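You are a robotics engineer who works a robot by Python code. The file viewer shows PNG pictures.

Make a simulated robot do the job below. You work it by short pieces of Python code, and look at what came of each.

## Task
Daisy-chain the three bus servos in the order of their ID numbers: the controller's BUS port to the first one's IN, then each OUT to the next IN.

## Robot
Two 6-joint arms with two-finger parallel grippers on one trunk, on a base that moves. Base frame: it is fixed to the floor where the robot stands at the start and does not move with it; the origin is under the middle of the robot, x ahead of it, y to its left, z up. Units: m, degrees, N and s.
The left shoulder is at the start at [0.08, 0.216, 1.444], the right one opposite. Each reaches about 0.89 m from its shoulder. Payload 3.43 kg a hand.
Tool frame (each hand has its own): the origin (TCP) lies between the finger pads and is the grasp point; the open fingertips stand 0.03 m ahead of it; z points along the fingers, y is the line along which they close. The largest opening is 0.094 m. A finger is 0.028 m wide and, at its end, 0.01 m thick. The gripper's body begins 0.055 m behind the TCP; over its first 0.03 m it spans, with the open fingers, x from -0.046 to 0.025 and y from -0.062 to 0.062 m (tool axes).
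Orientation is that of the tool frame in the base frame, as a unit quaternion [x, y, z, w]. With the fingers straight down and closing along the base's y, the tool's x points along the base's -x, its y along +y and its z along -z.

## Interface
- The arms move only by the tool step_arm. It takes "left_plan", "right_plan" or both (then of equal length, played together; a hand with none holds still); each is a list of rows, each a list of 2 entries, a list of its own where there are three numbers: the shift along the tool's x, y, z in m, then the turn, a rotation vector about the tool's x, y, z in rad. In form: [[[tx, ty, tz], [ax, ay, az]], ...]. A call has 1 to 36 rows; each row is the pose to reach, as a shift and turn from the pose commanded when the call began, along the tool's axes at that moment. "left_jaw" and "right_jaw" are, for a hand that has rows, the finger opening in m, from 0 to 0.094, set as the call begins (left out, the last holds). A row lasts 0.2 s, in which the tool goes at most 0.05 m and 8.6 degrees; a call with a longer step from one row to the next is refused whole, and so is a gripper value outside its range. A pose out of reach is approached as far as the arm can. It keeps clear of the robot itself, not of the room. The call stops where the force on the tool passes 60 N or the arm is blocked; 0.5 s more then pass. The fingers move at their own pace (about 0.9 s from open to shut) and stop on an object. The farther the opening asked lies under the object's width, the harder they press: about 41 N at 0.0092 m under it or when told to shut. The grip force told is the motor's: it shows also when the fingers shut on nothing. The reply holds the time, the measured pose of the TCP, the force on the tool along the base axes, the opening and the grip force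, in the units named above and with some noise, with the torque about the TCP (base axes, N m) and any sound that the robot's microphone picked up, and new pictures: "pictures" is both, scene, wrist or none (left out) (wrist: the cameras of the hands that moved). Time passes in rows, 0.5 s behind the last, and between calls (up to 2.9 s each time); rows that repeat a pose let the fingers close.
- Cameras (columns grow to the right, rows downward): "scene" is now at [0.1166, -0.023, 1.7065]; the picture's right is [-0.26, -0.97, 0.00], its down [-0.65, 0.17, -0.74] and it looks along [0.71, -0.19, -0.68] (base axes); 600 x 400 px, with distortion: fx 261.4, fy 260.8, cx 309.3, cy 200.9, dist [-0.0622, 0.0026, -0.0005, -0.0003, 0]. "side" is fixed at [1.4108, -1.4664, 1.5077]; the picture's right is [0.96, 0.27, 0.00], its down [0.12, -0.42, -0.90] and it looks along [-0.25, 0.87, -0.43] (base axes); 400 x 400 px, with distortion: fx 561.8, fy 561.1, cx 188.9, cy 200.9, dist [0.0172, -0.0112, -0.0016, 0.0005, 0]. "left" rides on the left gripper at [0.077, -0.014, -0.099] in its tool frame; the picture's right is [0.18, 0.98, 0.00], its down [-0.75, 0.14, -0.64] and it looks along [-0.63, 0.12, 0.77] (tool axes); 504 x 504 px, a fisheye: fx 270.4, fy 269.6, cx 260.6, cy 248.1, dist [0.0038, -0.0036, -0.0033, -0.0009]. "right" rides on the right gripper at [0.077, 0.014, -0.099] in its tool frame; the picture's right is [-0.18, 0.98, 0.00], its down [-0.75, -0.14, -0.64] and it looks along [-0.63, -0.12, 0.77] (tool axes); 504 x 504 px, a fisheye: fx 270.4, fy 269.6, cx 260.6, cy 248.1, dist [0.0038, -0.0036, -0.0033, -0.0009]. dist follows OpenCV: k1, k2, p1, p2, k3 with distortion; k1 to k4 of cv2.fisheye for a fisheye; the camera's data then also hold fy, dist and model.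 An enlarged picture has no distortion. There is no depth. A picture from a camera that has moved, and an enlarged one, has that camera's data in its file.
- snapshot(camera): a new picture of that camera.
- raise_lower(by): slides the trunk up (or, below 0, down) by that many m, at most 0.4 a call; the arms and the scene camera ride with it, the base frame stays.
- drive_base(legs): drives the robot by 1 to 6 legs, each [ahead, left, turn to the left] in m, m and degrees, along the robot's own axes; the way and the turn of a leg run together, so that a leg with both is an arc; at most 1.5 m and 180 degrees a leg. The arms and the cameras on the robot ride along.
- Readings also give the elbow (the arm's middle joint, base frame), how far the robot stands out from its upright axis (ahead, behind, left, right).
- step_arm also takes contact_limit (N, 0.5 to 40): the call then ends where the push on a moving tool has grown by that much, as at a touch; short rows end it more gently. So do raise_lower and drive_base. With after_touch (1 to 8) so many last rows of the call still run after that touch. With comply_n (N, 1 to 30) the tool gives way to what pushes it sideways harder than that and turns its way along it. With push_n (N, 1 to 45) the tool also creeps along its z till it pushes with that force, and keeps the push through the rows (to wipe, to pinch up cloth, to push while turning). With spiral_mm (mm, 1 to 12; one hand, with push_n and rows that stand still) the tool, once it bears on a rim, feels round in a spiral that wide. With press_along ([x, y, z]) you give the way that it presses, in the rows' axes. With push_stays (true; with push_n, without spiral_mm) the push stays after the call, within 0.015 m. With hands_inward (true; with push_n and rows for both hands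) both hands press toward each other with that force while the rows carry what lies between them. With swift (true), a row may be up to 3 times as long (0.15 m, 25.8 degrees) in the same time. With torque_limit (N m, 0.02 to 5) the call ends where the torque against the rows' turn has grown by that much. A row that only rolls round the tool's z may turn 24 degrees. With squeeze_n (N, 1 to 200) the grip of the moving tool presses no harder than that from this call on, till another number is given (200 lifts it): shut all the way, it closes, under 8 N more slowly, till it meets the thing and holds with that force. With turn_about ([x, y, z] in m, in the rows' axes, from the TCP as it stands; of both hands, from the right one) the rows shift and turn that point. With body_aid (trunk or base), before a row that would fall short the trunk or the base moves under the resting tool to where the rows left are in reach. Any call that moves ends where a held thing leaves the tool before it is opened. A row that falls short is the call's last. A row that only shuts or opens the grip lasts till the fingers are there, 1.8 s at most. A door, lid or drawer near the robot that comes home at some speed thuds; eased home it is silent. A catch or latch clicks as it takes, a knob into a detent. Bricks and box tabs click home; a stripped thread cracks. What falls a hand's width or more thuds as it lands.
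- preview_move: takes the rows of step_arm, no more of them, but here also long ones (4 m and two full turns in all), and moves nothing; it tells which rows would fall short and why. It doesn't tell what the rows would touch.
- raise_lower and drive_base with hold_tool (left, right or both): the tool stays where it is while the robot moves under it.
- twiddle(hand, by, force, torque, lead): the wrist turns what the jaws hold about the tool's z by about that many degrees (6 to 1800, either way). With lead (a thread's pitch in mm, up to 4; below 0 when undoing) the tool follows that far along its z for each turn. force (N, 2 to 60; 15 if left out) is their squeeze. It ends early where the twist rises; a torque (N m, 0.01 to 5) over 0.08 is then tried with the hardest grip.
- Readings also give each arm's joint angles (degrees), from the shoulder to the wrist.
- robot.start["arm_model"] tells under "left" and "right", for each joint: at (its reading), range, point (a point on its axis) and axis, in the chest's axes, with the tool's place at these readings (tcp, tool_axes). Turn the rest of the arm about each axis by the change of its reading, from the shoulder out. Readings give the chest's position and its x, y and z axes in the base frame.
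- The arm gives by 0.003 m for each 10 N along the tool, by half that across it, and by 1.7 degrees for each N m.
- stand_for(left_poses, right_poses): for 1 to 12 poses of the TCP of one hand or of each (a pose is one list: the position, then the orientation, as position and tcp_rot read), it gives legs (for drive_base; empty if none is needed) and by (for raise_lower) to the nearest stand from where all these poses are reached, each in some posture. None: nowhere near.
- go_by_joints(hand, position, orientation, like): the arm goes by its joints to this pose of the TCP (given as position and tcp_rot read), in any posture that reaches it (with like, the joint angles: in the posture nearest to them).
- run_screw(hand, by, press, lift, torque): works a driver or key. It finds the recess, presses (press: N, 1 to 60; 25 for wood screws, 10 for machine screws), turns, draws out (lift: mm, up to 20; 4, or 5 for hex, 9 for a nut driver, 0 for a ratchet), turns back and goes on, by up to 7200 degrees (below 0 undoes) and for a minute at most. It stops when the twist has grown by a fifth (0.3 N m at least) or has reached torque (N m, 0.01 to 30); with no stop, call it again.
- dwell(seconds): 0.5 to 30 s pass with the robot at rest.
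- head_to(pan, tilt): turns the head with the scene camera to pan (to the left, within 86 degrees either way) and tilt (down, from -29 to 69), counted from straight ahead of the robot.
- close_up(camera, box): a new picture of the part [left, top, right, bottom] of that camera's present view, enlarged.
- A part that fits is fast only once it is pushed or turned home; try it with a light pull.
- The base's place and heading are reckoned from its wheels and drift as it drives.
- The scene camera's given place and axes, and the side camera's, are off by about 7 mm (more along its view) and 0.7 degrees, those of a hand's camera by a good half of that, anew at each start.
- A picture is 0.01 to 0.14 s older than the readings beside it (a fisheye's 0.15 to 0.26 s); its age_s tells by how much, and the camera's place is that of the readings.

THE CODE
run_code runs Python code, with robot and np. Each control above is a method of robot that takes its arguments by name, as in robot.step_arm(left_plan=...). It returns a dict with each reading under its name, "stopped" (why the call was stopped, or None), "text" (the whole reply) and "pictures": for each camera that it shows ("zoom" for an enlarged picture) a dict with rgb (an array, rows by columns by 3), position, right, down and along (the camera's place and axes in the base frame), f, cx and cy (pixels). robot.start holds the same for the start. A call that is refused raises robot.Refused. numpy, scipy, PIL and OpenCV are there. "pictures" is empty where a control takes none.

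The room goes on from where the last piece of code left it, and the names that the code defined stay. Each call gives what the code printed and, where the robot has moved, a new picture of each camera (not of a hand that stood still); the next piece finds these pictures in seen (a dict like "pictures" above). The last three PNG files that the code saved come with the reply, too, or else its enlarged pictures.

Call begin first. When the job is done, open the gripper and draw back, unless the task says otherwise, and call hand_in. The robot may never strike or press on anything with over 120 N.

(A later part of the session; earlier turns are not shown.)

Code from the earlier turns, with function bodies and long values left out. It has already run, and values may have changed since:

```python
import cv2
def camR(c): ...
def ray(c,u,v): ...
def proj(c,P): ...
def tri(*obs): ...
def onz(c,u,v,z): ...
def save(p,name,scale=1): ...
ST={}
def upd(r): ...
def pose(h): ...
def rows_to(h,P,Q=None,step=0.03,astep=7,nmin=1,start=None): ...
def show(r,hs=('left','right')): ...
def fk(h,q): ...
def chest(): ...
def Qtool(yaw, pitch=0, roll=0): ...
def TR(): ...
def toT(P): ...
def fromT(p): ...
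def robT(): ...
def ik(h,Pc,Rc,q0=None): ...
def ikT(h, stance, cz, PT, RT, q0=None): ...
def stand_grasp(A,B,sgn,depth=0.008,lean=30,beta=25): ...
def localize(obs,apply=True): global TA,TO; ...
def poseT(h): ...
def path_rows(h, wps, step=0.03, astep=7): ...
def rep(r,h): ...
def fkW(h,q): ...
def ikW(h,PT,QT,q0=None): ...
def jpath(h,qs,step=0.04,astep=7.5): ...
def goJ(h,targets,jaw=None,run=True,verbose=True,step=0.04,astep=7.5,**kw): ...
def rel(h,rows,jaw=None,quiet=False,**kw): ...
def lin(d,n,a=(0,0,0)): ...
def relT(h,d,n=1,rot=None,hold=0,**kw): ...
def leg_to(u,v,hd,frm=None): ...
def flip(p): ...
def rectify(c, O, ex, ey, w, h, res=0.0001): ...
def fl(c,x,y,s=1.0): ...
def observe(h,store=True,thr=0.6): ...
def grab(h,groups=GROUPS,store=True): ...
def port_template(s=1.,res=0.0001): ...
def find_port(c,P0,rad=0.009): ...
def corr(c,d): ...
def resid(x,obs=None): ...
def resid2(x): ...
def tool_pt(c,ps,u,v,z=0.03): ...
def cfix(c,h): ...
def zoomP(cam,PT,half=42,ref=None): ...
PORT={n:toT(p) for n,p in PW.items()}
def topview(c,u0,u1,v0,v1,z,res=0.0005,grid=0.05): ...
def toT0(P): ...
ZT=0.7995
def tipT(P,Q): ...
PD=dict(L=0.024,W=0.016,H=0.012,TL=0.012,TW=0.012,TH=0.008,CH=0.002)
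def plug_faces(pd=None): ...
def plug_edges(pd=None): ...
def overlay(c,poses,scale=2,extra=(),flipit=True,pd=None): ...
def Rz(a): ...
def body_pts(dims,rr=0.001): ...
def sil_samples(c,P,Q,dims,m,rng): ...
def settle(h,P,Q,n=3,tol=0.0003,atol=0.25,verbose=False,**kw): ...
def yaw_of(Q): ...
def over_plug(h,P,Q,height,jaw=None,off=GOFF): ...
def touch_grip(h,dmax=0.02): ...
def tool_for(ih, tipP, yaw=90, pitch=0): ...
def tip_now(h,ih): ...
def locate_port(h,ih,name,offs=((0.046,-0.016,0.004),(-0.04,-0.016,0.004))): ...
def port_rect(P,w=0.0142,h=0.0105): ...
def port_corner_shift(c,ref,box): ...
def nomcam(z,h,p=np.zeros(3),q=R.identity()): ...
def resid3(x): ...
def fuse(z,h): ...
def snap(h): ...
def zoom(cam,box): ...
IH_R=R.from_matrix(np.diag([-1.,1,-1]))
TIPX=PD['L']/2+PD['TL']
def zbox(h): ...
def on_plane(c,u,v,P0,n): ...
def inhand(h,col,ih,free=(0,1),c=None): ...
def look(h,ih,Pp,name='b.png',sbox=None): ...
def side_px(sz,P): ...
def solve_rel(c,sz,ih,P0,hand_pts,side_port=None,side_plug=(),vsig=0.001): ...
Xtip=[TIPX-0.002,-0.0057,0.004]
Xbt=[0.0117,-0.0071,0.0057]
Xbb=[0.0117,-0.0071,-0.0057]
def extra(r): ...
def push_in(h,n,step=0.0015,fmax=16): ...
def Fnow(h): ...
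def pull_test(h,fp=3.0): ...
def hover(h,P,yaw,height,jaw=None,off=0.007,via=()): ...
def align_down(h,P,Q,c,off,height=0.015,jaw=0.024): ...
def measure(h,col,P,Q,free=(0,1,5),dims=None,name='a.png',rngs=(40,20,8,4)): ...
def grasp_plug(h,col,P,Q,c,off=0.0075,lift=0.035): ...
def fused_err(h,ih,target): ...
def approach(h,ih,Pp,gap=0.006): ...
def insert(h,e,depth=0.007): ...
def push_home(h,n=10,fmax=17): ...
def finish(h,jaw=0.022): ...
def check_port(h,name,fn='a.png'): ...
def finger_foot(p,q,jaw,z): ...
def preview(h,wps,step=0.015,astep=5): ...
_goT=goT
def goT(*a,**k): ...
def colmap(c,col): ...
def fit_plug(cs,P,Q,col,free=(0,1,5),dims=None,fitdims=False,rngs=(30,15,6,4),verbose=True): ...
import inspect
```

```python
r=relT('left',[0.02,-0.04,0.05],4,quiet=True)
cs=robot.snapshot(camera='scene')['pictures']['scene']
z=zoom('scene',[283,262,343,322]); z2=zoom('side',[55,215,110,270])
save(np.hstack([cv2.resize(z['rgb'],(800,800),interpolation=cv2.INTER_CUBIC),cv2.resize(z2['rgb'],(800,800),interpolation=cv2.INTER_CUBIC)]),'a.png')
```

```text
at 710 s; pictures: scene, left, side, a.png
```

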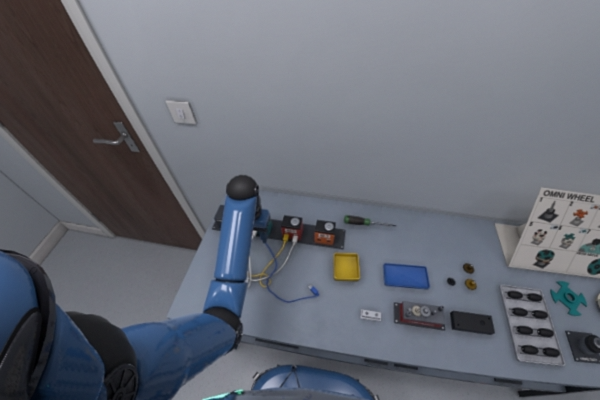

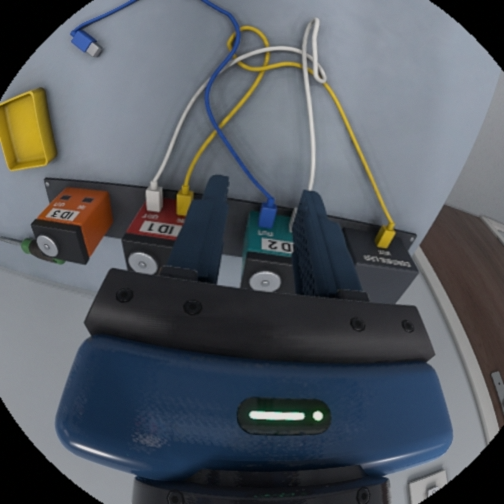

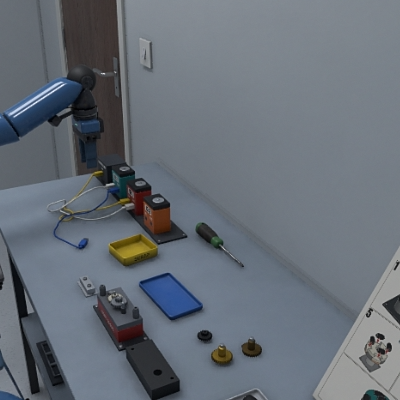

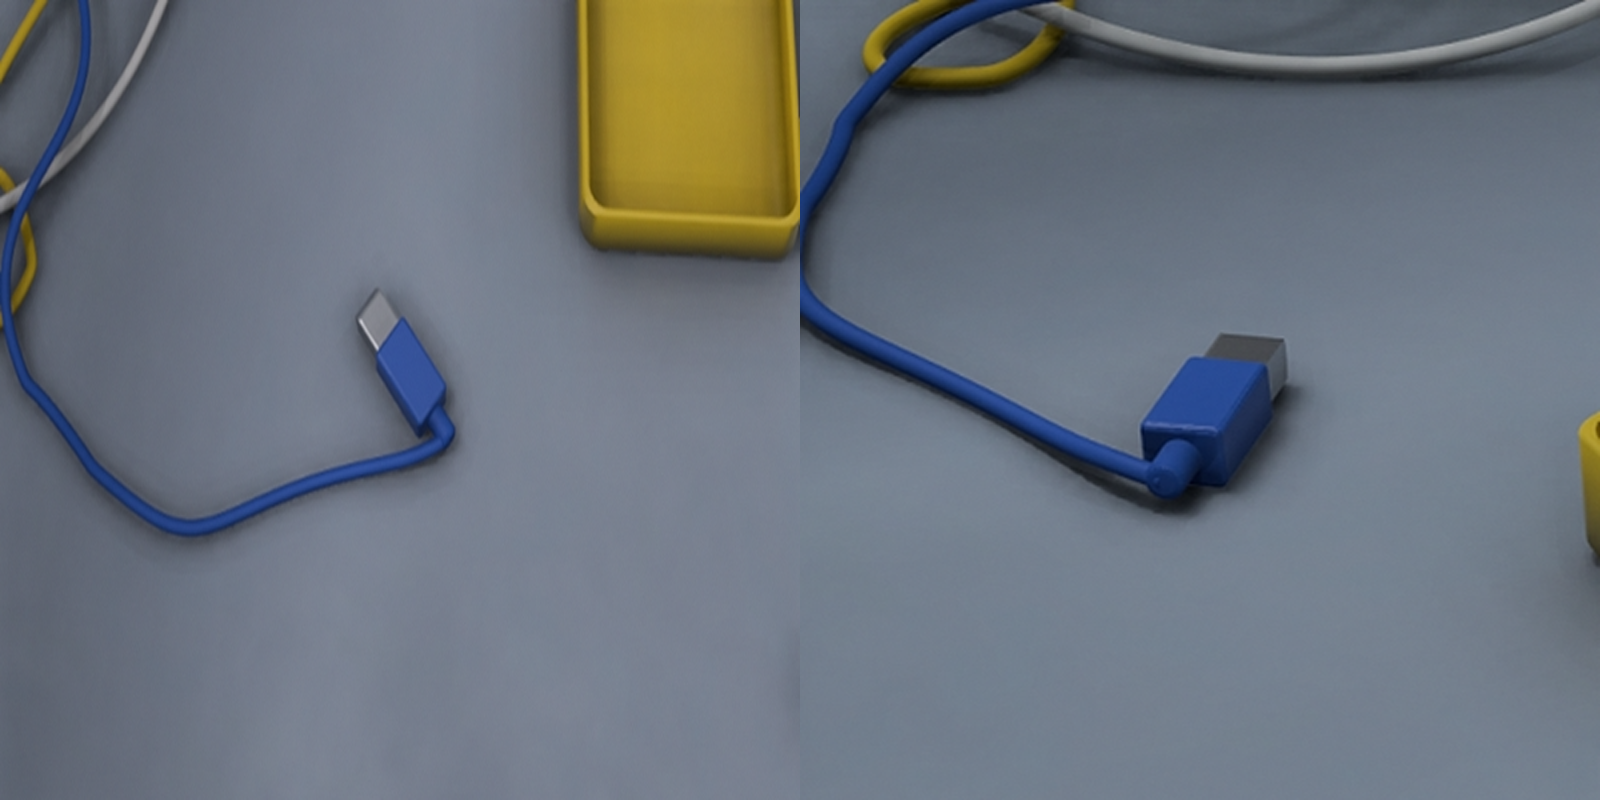

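```python
sc=z['rgb'].shape[0]/800
def ft(P):
    return P
a=onz(z,391*sc,335*sc,ZT+0.012);b=onz(z,432*sc,405*sc,ZT+0.012)
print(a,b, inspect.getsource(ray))
yaw=np.degrees(np.arctan2(*(a-b)[[1,0]]));print(yaw)
PB=(a+b)/2;PB[2]=ZT+0.006
print(PB)
g=PB-0.007*np.array([np.cos(np.radians(yaw)),np.sin(np.radians(yaw)),0])
T=tipT([g[0],g[1],ZT+0.05],Qtool(yaw))
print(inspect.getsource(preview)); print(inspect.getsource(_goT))
print(ST['left_joint_angles'] if 'left_joint_angles' in ST else [k for k in ST])
```

```text
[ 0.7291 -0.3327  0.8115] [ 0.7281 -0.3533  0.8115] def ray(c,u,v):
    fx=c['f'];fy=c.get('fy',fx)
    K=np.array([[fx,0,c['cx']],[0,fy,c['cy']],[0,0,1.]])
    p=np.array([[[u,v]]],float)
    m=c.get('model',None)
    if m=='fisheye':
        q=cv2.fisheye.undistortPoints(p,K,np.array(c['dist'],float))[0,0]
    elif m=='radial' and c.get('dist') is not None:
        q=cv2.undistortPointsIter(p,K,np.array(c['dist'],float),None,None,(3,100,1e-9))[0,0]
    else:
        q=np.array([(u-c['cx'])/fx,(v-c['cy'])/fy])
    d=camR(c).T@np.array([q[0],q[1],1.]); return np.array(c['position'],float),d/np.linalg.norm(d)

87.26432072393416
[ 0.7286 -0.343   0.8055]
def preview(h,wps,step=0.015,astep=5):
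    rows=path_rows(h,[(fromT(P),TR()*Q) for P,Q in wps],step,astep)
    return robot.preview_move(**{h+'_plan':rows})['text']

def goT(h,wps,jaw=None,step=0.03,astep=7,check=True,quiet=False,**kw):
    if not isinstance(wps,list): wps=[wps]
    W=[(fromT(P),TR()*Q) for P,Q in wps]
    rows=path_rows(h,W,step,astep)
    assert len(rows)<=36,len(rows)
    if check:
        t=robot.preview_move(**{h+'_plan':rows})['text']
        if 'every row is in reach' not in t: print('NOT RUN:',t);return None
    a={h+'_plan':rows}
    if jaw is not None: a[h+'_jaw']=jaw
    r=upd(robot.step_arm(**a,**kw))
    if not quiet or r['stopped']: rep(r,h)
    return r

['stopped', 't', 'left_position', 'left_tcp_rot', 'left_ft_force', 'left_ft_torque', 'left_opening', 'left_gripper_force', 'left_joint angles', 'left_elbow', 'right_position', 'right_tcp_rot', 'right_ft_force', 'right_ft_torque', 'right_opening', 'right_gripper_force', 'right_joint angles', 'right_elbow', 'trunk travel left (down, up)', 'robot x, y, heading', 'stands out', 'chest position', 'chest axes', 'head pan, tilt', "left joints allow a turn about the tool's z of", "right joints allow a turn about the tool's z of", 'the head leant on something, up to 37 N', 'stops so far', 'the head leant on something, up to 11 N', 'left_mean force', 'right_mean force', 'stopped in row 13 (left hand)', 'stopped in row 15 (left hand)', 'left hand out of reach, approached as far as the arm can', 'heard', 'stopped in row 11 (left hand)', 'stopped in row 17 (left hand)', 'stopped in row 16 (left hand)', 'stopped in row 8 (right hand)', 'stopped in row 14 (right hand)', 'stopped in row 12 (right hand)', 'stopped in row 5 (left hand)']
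at 710 s; pictures: none, as the robot has not moved
```

```python
for k in ST:
    if 'leant' in k or 'stops so far' in k: print(k,'=>',ST[k])
a=toT(a);b=toT(b);print(a,b)
yaw=np.degrees(np.arctan2(*(a-b)[[1,0]]));print(yaw)
PB=(a+b)/2;PB[2]=ZT+0.006
g=PB-0.007*np.array([np.cos(np.radians(yaw)),np.sin(np.radians(yaw)),0])
T=tipT([g[0],g[1],ZT+0.05],Qtool(yaw))
T0=tipT([g[0]-0.03,g[1],ZT+0.11],Qtool(yaw))
print(preview('left',[T0,T],step=0.02))
```

```text
the head leant on something, up to 37 N => 
stops so far => 1
the head leant on something, up to 11 N => 
[ 0.0449 -0.2022  0.8115] [ 0.0586 -0.2176  0.8115]
131.6598524478887
every row is in reach
at 710 s; pictures: scene, side
```

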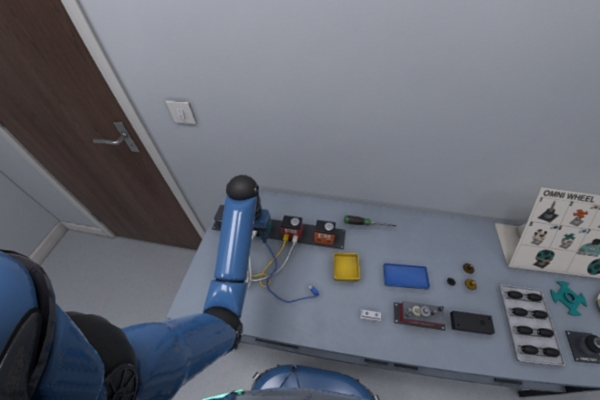

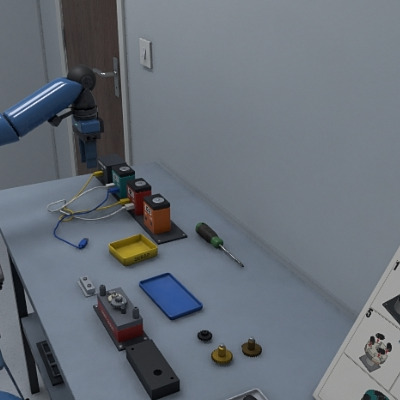

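```python
r=goT('left',[T0,T,T],jaw=0.03,step=0.02)
upd(robot.dwell(seconds=0.5))
c=zoomP('left',PB,half=70)
save(overlay(c,[(PB,Rz(yaw))],scale=1.6),'a.png')
```

```text
left T [ 0.0579 -0.2146  0.8783] F [ 0.1 -0.4 -0.5] M [-0.01  0.02  0.01] open 0.0296 0.0 J [-21.7, -4.2, 0.0, 107.1, -0.3, -103.1, 63.4] []
at 714 s; pictures: scene, left, side, a.png
```

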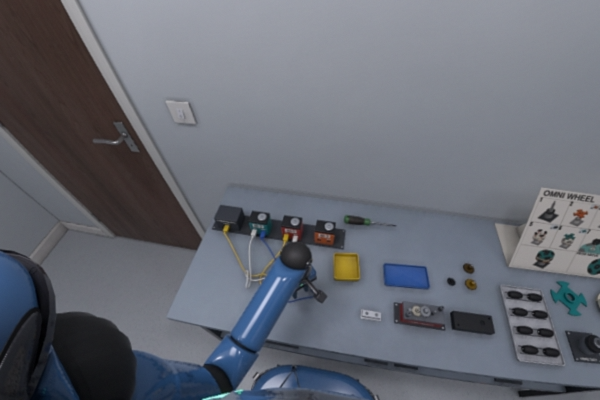

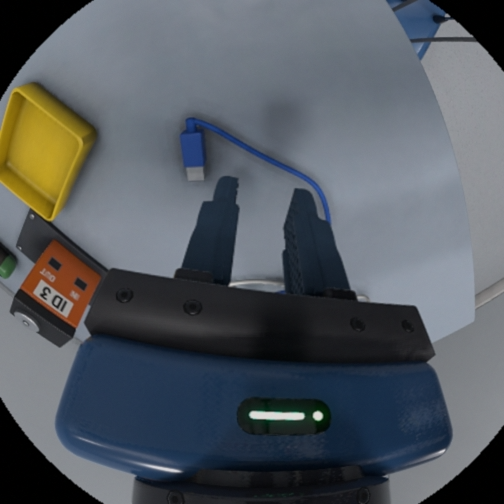

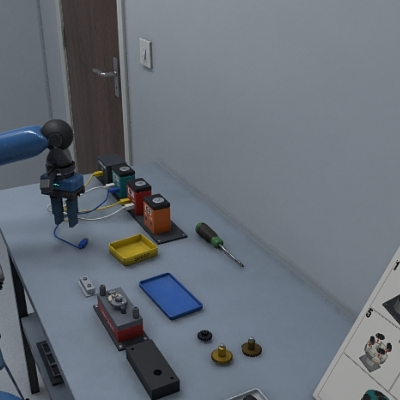

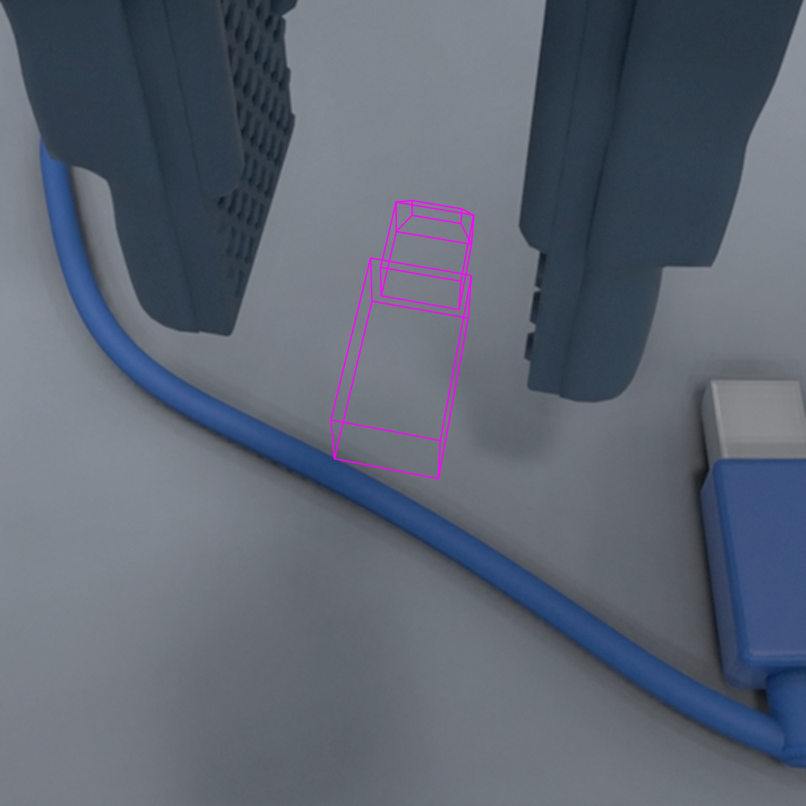

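```python
c=snap('left')
a=toT(onz(c,193,166,ZT+0.012));b=toT(onz(c,191,133,ZT+0.012));print(a,b)
yaw=np.degrees(np.arctan2(*(a-b)[[1,0]]));print(yaw)
PB=(a+b)/2;PB[2]=ZT+0.006
r=hover('left',PB,yaw,0.035,jaw=0.03)
PB,QB,c=measure('left','blue',PB,Rz(yaw))
```

```text
[ 0.093  -0.1827  0.8115] [ 0.111  -0.1981  0.8115]
139.42310100567698
left T [ 0.1079 -0.1947  0.864 ] F [ 0.4 -0.  -0.8] M [ 0.01 -0.    0.01] open 0.0296 0.0 J [-27.5, 1.7, 0.0, 97.9, 0.2, -99.6, 76.7] []
plug [ 101.2 -191.1  805.5] ypr [142.5   0.    0. ] dims [24.2  14.47 12.1 ] n [83] med 0.001
in tool [-7.5  1.4 57.7] [ 0.1 -0.2  3.3]
at 716 s; pictures: scene, left, side, a.png
```

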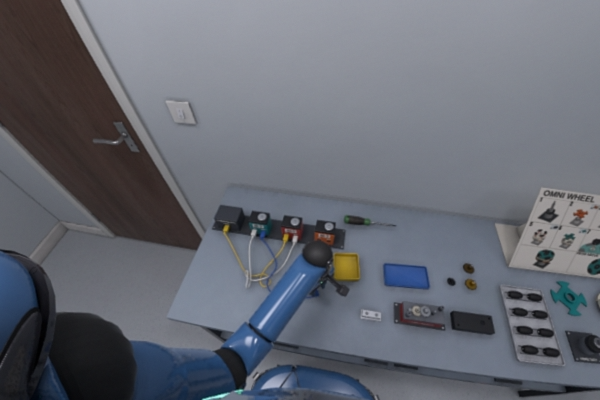

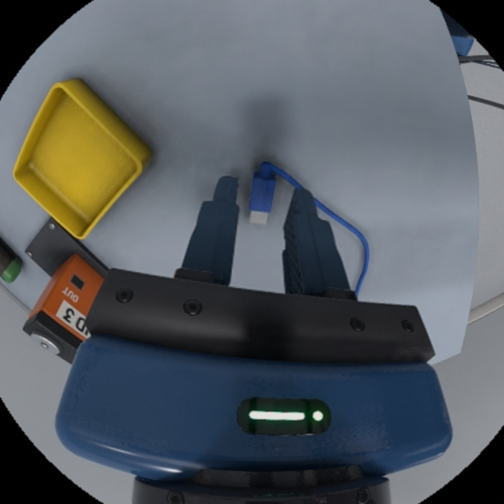

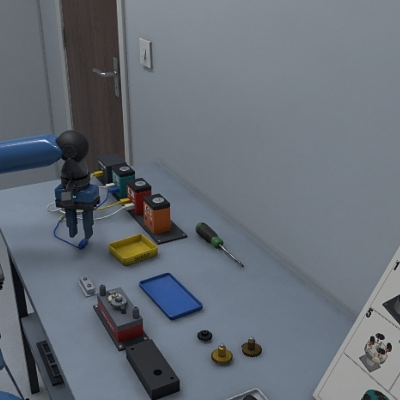

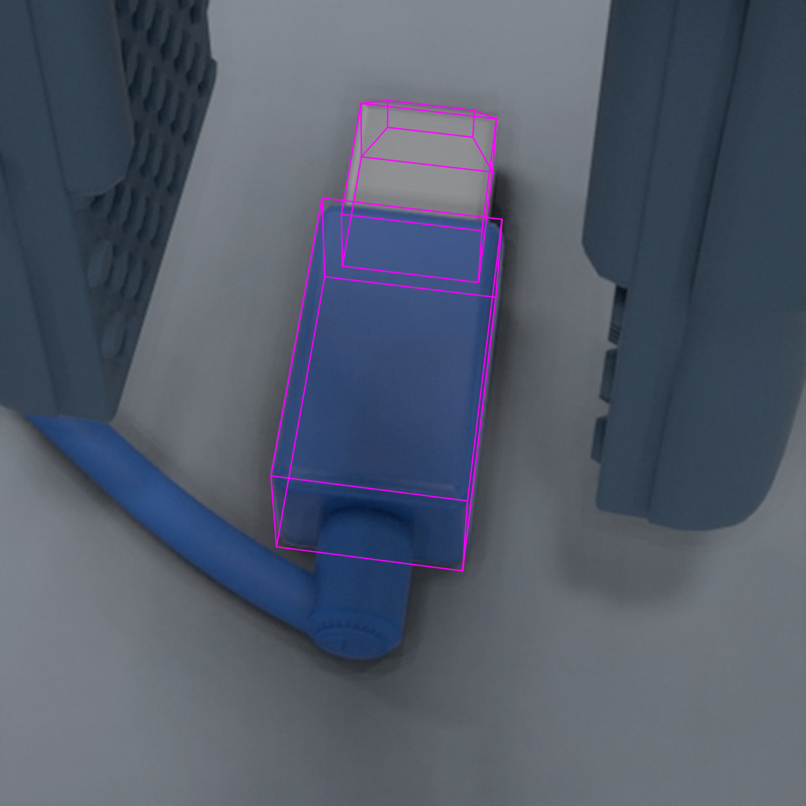

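```python
for (u,v),zz in [((355,630),0.006),((290,592),0.005),((200,535),0.004),((120,472),0.003),((60,425),0.002)]:
    _,uu,vv=fl(c,u,v,1.6)
    X=toT(onz(c,uu,vv,ZT+zz));print((QB.inv().apply(X-PB)*1000).round(1))
cc=snap('left')
for u,v in [(300,189),(325,209),(350,228),(364,245),(366,265),(358,290)]:
    X=toT(onz(cc,u,v,ZT+0.002));print(X,(QB.inv().apply(X-PB)*1000).round(1))
# finger tip corners in tool frame
p,q=c['tool']
for nm,(u,v) in dict(Lrear=(113,418),Lfront=(216,65),Rrear=(598,510)).items():
    _,uu,vv=fl(c,u,v,1.6);X=toT(onz(c,uu,vv,(p+q.apply([0,0,0.03]))[2]));print(nm,(q.inv().apply(X-p)*1000).round(1))
```

```text
[-20.3  -0.1   0. ]
[-17.7   5.1  -1. ]
[-13.8  12.7  -2. ]
[-9.1 19.9 -3. ]
[-5.3 25.7 -4. ]
[ 0.0892 -0.2138  0.8015] [-4.3 25.2 -4. ]
[ 0.0659 -0.2229  0.8015] [ 8.7 46.7 -4. ]
[ 0.0405 -0.2341  0.8015] [22.1 71.  -4. ]
[ 0.018  -0.2395  0.8015] [36.6 89.  -4. ]
[-0.0057 -0.2351  0.8015] [58.2 99.9 -4. ]
[-0.0352 -0.2193  0.8015] [ 91.1 105.3  -4. ]
Lrear [13.3 15.5 30. ]
Lfront [-15.   15.8  29.9]
Rrear [ 13.6 -15.8  30.1]
at 716 s; pictures: none, as the robot has not moved
```

```python
h='left';off=-0.0085
r=align_down(h,PB,QB,c,off,height=0.017,jaw=0.023)
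PB,QB,c=measure(h,'blue',PB,QB,rngs=(20,8,4))
p,q=c['tool'];e=q.inv().apply(PB-p);a=(IH_R.inv()*q.inv()*QB).as_rotvec()[2]
print(e,a)
```

```text
plug [ 101.6 -191.7  805.5] ypr [142.5   0.    0. ] dims [24.2  14.09 12.1 ] n [93] med 0.005
in tool [ 8.1 -1.1 40.6] [-0.2 -0.1 -0.2]
[ 0.0081 -0.0011  0.0406] -0.003235078836443503
at 718 s; pictures: scene, left, side, a.png
```

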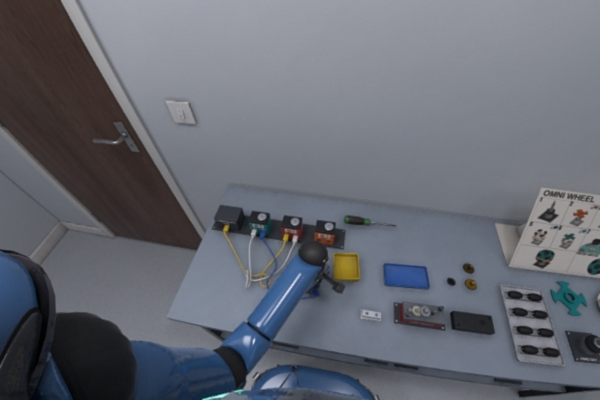

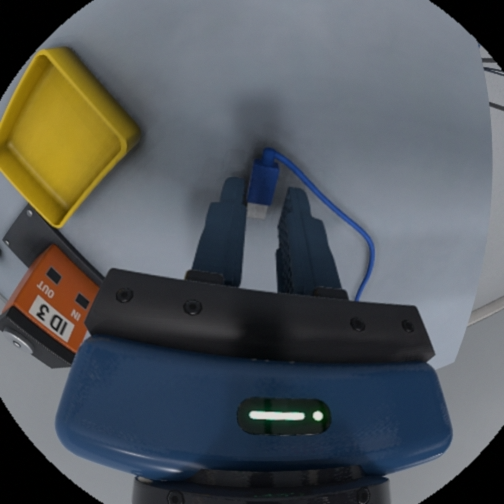

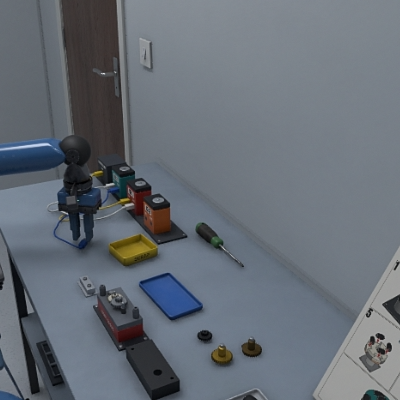

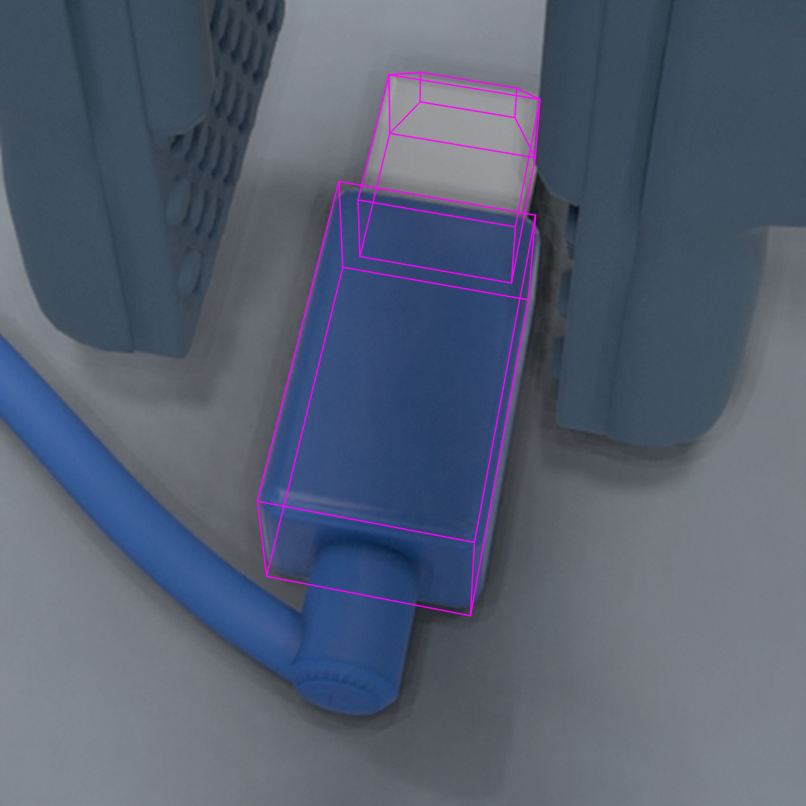

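```python
r=rel(h,[[[e[0]+off,e[1],0],[0,0,-a]]]*2,quiet=True)
r=touch_grip(h,0.022)
r=relT(h,[0,0,0.012],3,quiet=True)
print(ST['left_opening'])
if abs(ST['left_opening']-0.0138)<0.001:
    r=goT(h,[tipT([0.095,-0.16,ZT+0.013],Qtool(100)),tipT([0.095,-0.10,ZT+0.013],Qtool(70))],step=0.01,astep=5)
    upd(robot.dwell(seconds=0.5))
    p,q=poseT(h);c=zoomP(h,p+q.apply([0.01,0,0.024]),half=80);save(overlay(c,[],scale=1.6),'a.png')
```

```text
STOPPED stopped in row 16 (left hand): the force on the tool changed by as much as was asked; the commanded pose now lies on the row's line, as far along as the tool got
left T [ 0.0957 -0.1846  0.8293] F [-0.6  0.1  0.8] M [-0.01  0.03 -0.02] open 0.0227 0.0 J [-25.2, 2.4, 0.0, 91.3, 0.0, -93.8, 77.7] []
tip z at touch 0.7993000600448538
left T [ 0.0942 -0.184   0.8308] F [-0.  -0.4  0. ] M [0.01 0.01 0.03] open 0.0138 40.8 J [-25.1, 2.3, 0.0, 91.4, 0.0, -93.9, 77.6] []
0.0138
left T [ 0.0963 -0.099   0.8423] F [0.  0.  0.1] M [0.01 0.01 0.01] open 0.0138 41.2 J [-20.6, 15.0, 0.0, 77.1, -0.1, -91.9, 0.1] []
at 730 s; pictures: scene, left, side, a.png
```

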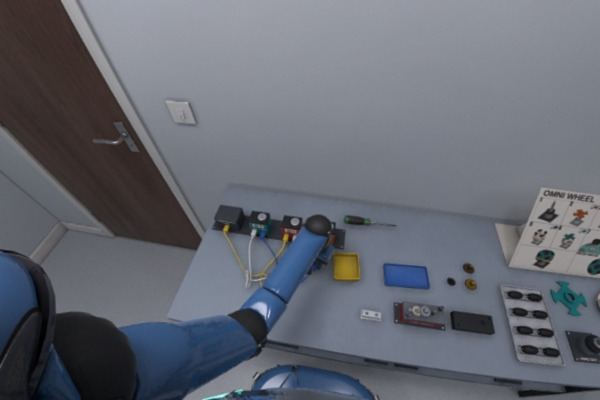

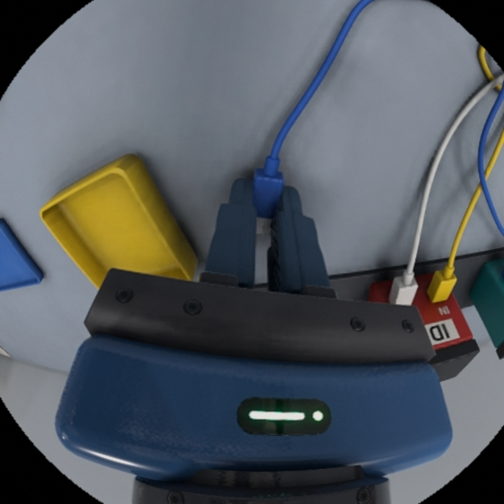

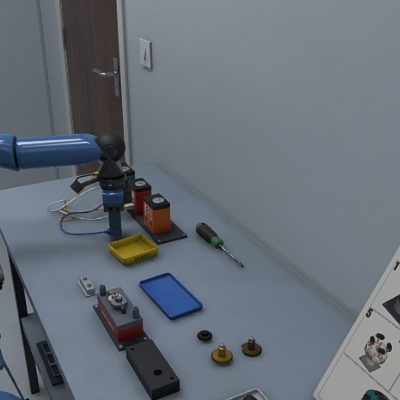

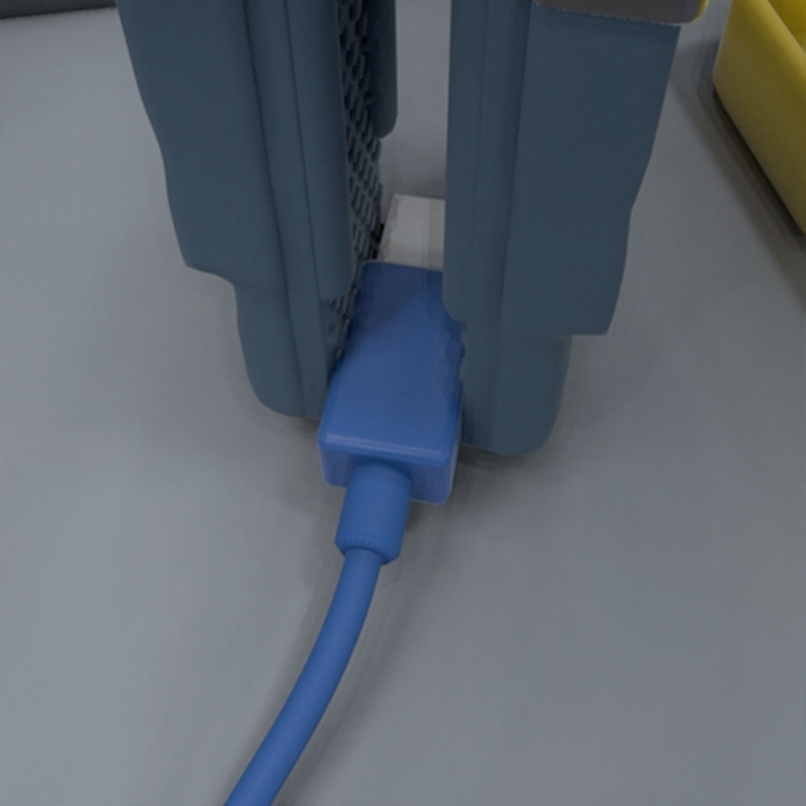

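```python
r=relT(h,[0,0,-0.016],13,contact_limit=2.5,quiet=True)
r=relT(h,[0,0,0.0005],1,hold=1,quiet=True)
p,q=poseT(h);PB=p+q.apply([0.0085,0,0.024]);PB[2]=ZT+0.006;QB=Rz(70)
r=rel(h,[[0,0,0]]*4,jaw=0.026,quiet=True)
r=relT(h,[0,0,0.018],4,quiet=True)
PB,QB,c=measure(h,'blue',PB,QB)
```

```text
STOPPED stopped in row 11 (left hand): the force on the tool changed by as much as was asked; the commanded pose now lies on the row's line, as far along as the tool got
left T [ 0.0964 -0.1011  0.8298] F [-0.1 -1.5  0.5] M [0.   0.   0.01] open 0.0138 41.1 J [-20.7, 15.0, 0.0, 75.1, -0.1, -89.9, 0.3] []
plug [  92.2 -107.9  805.5] ypr [69.4  0.   0. ] dims [24.2  14.19 12.1 ] n [93] med 0.053
in tool [ 8.6 -0.4 44.5] [-0.1  0.2 -0.2]
at 736 s; pictures: scene, left, side, a.png
```

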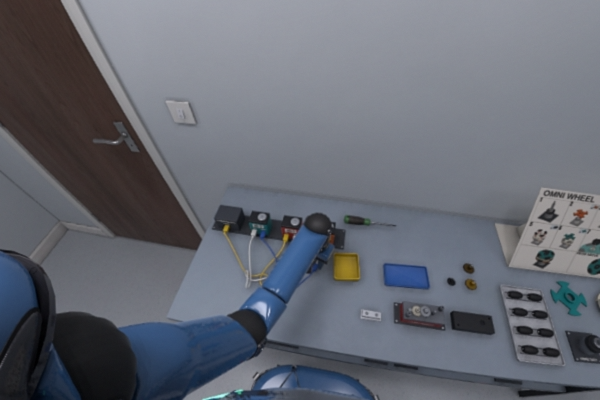

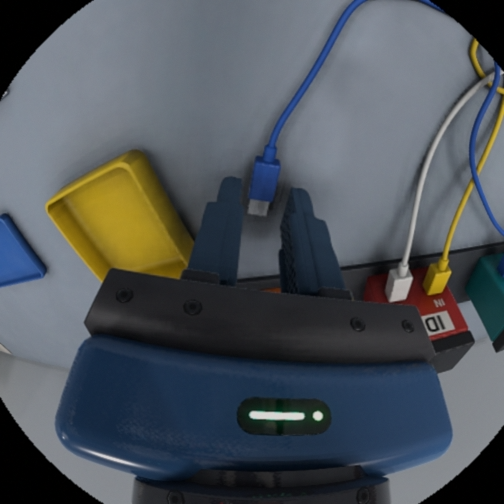

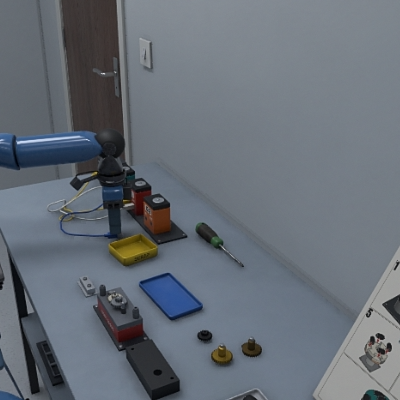

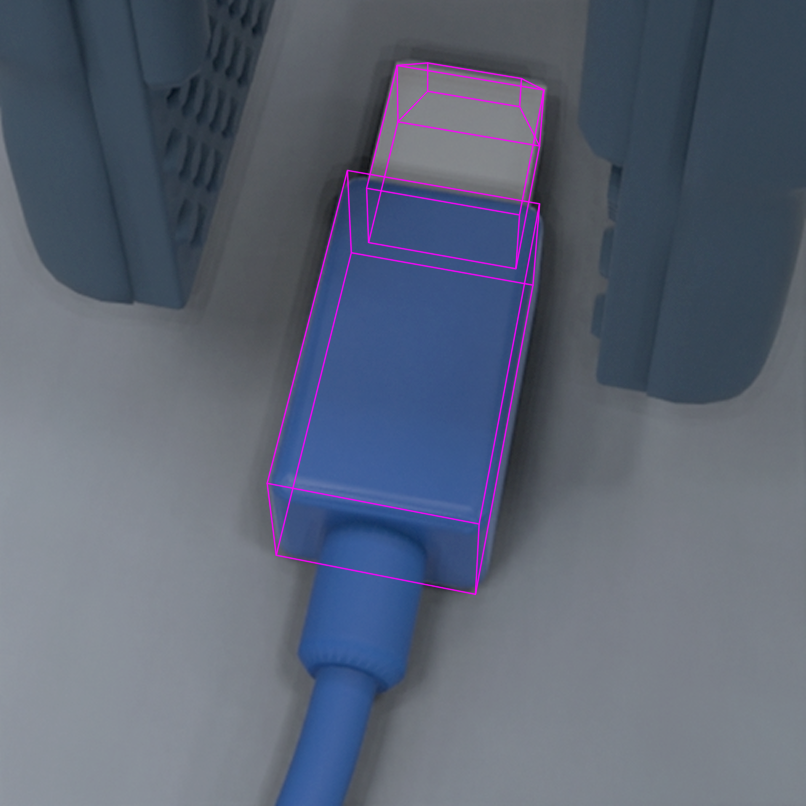

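```python
ihB=grasp_plug(h,'blue',PB,QB,c,off=0.0075,lift=0.03)
print(ihB)
```

```text
plug [  91.9 -109.   805.5] ypr [69.7  0.   0. ] dims [24.2  13.96 12.1 ] n [88] med 0.051
in tool [-7.8  0.9 40.4] [-0.1  0.2  0.1]
STOPPED stopped in row 16 (left hand): the force on the tool changed by as much as was asked; the commanded pose now lies on the row's line, as far along as the tool got
left T [ 0.0889 -0.1142  0.83  ] F [0.8 0.9 0.5] M [-0.01 -0.01 -0.01] open 0.0258 0.0 J [-20.5, 12.4, 0.0, 78.7, 0.0, -90.9, 0.0] []
tip z at touch 0.8000002399750428
left T [ 0.0894 -0.1162  0.8308] F [0.1 0.1 0.3] M [-0.01 -0.01  0.01] open 0.0137 41.1 J [-20.6, 12.2, 0.0, 79.0, -0.1, -91.0, 0.2] []
in tool [-6.69 -0.17 23.7 ] [0. 0. 0.]
(array([-0.0067, -0.0002,  0.0237]), Rotation.from_matrix(array([[-1.,  0.,  0.],
                            [ 0.,  1.,  0.],
                            [ 0.,  0., -1.]])))
at 746 s; pictures: scene, left, side, a.png, c.png
```

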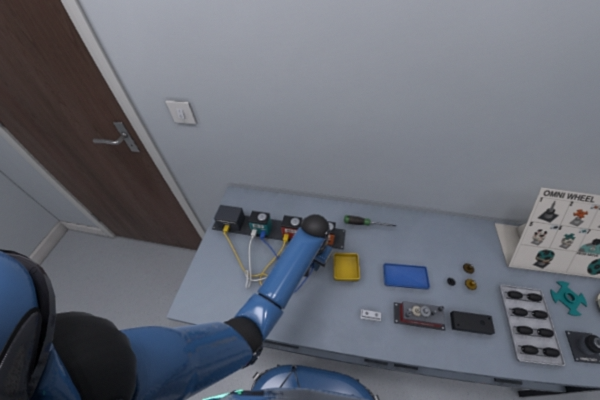

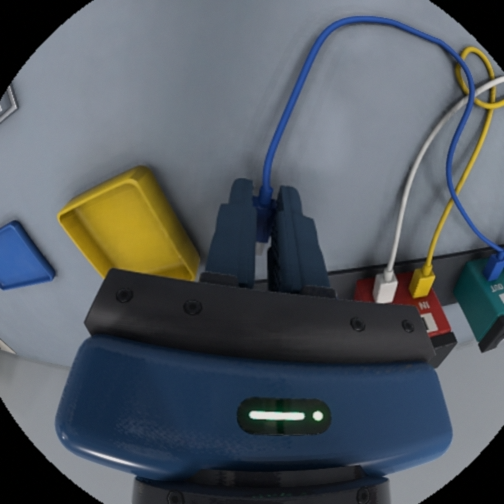

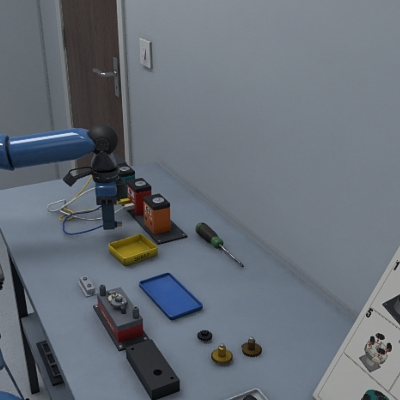

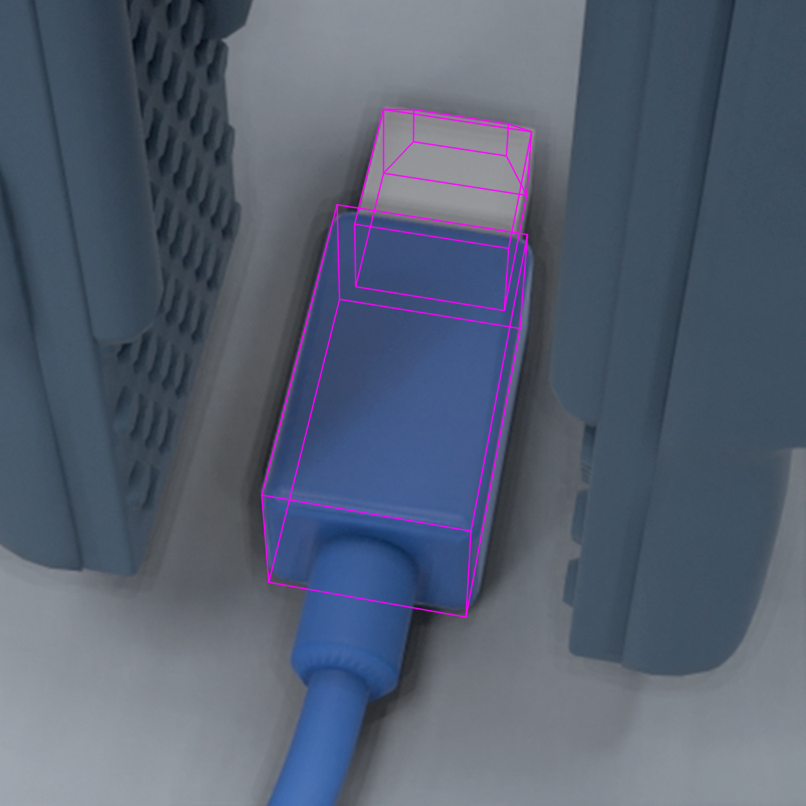

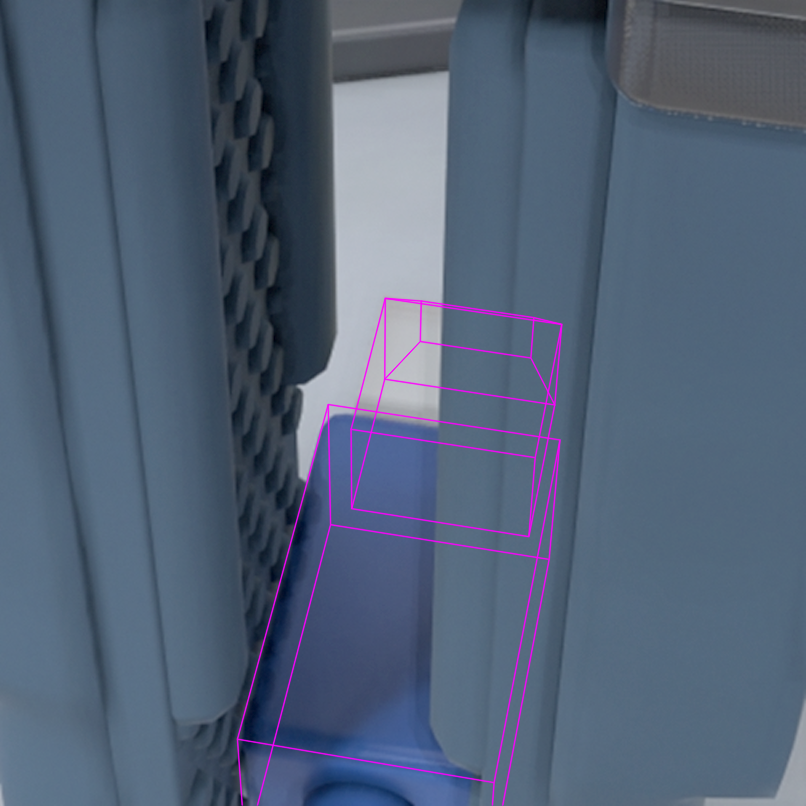

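```python
c,sz=approach(h,ihB,PORT['IN3'])
print(poseT(h),PD,TIPX)
```

```text
left T [ 0.0904 -0.057   0.8561] F [ 0.4 -0.1 -0.2] M [-0.01  0.05 -0.07] open 0.0137 41.4 J [-18.3, 22.0, 0.0, 69.3, 0.1, -91.7, 18.2] []
left T [ 0.0898 -0.0515  0.8557] F [ 0.9 -0.4 -1. ] M [-0.03 -0.03  0.02] open 0.0137 41.2 J [-18.1, 22.7, 0.0, 68.3, -0.2, -90.9, 18.0] []
tip-port [-0.75 -5.97  0.18] plug ypr [89.95 -0.2   0.18]
(array([ 0.0898, -0.0515,  0.8557]), Rotation.from_matrix(array([[-0.0011, -1.    , -0.0029],
                            [-1.    ,  0.0011,  0.0034],
                            [-0.0034,  0.0029, -1.    ]]))) {'L': 0.0242, 'W': 0.0142, 'H': 0.0121, 'TL': 0.013, 'TW': 0.0114, 'TH': 0.008, 'CH': 0.002} 0.025099999999999997
at 750 s; pictures: scene, left, side, b.png
```

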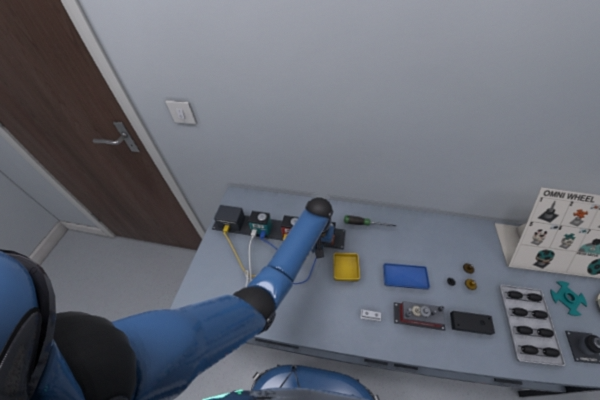

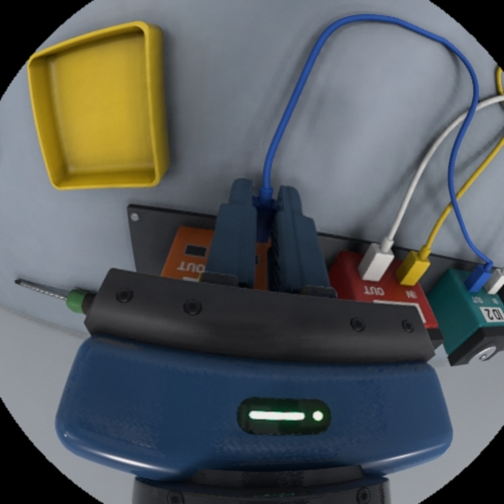

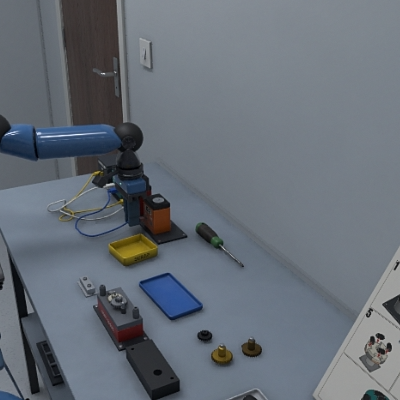

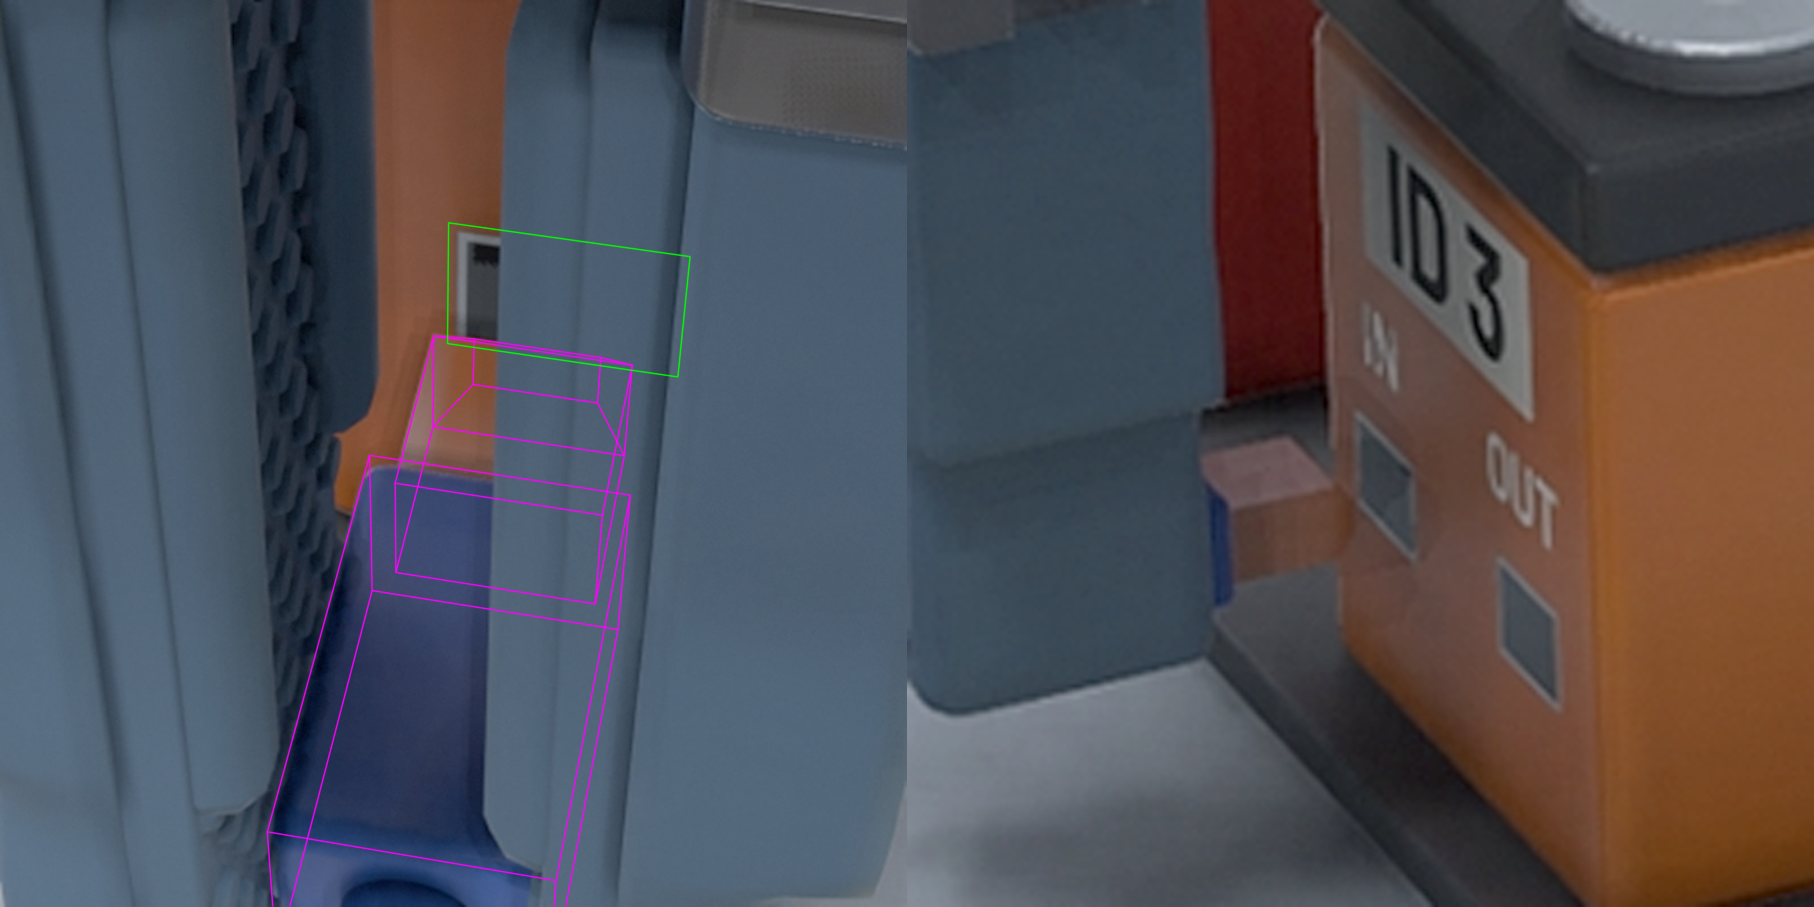

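```python
print(Xtip,Xbt,Xbb)
p,q=c['tool'];Pp,Qp=p+q.apply(ihB[0]),q*ihB[1]
for X in (Xtip,Xbt,Xbb): print(side_px(sz,Pp+Qp.apply(X))[0].round(0)+[907,0])
print(side_px(sz,PORT['IN3'])[0].round(0)+[907,0])
b=cv2.resize(sz['rgb'][100:300,100:300],(907,907),interpolation=cv2.INTER_CUBIC);b=(255*(b/255.)**0.7).astype(np.uint8)
save(cv2.resize(b[380:660,260:540],(1120,1120),interpolation=cv2.INTER_CUBIC),'a.png')
```

```text
[0.023099999999999996, -0.0057, 0.004] [0.0117, -0.0071, 0.0057] [0.0117, -0.0071, -0.0057]
[2233.  468.]
[2128.  483.]
[2132.  589.]
[2290.  468.]
at 750 s; pictures: a.png
```

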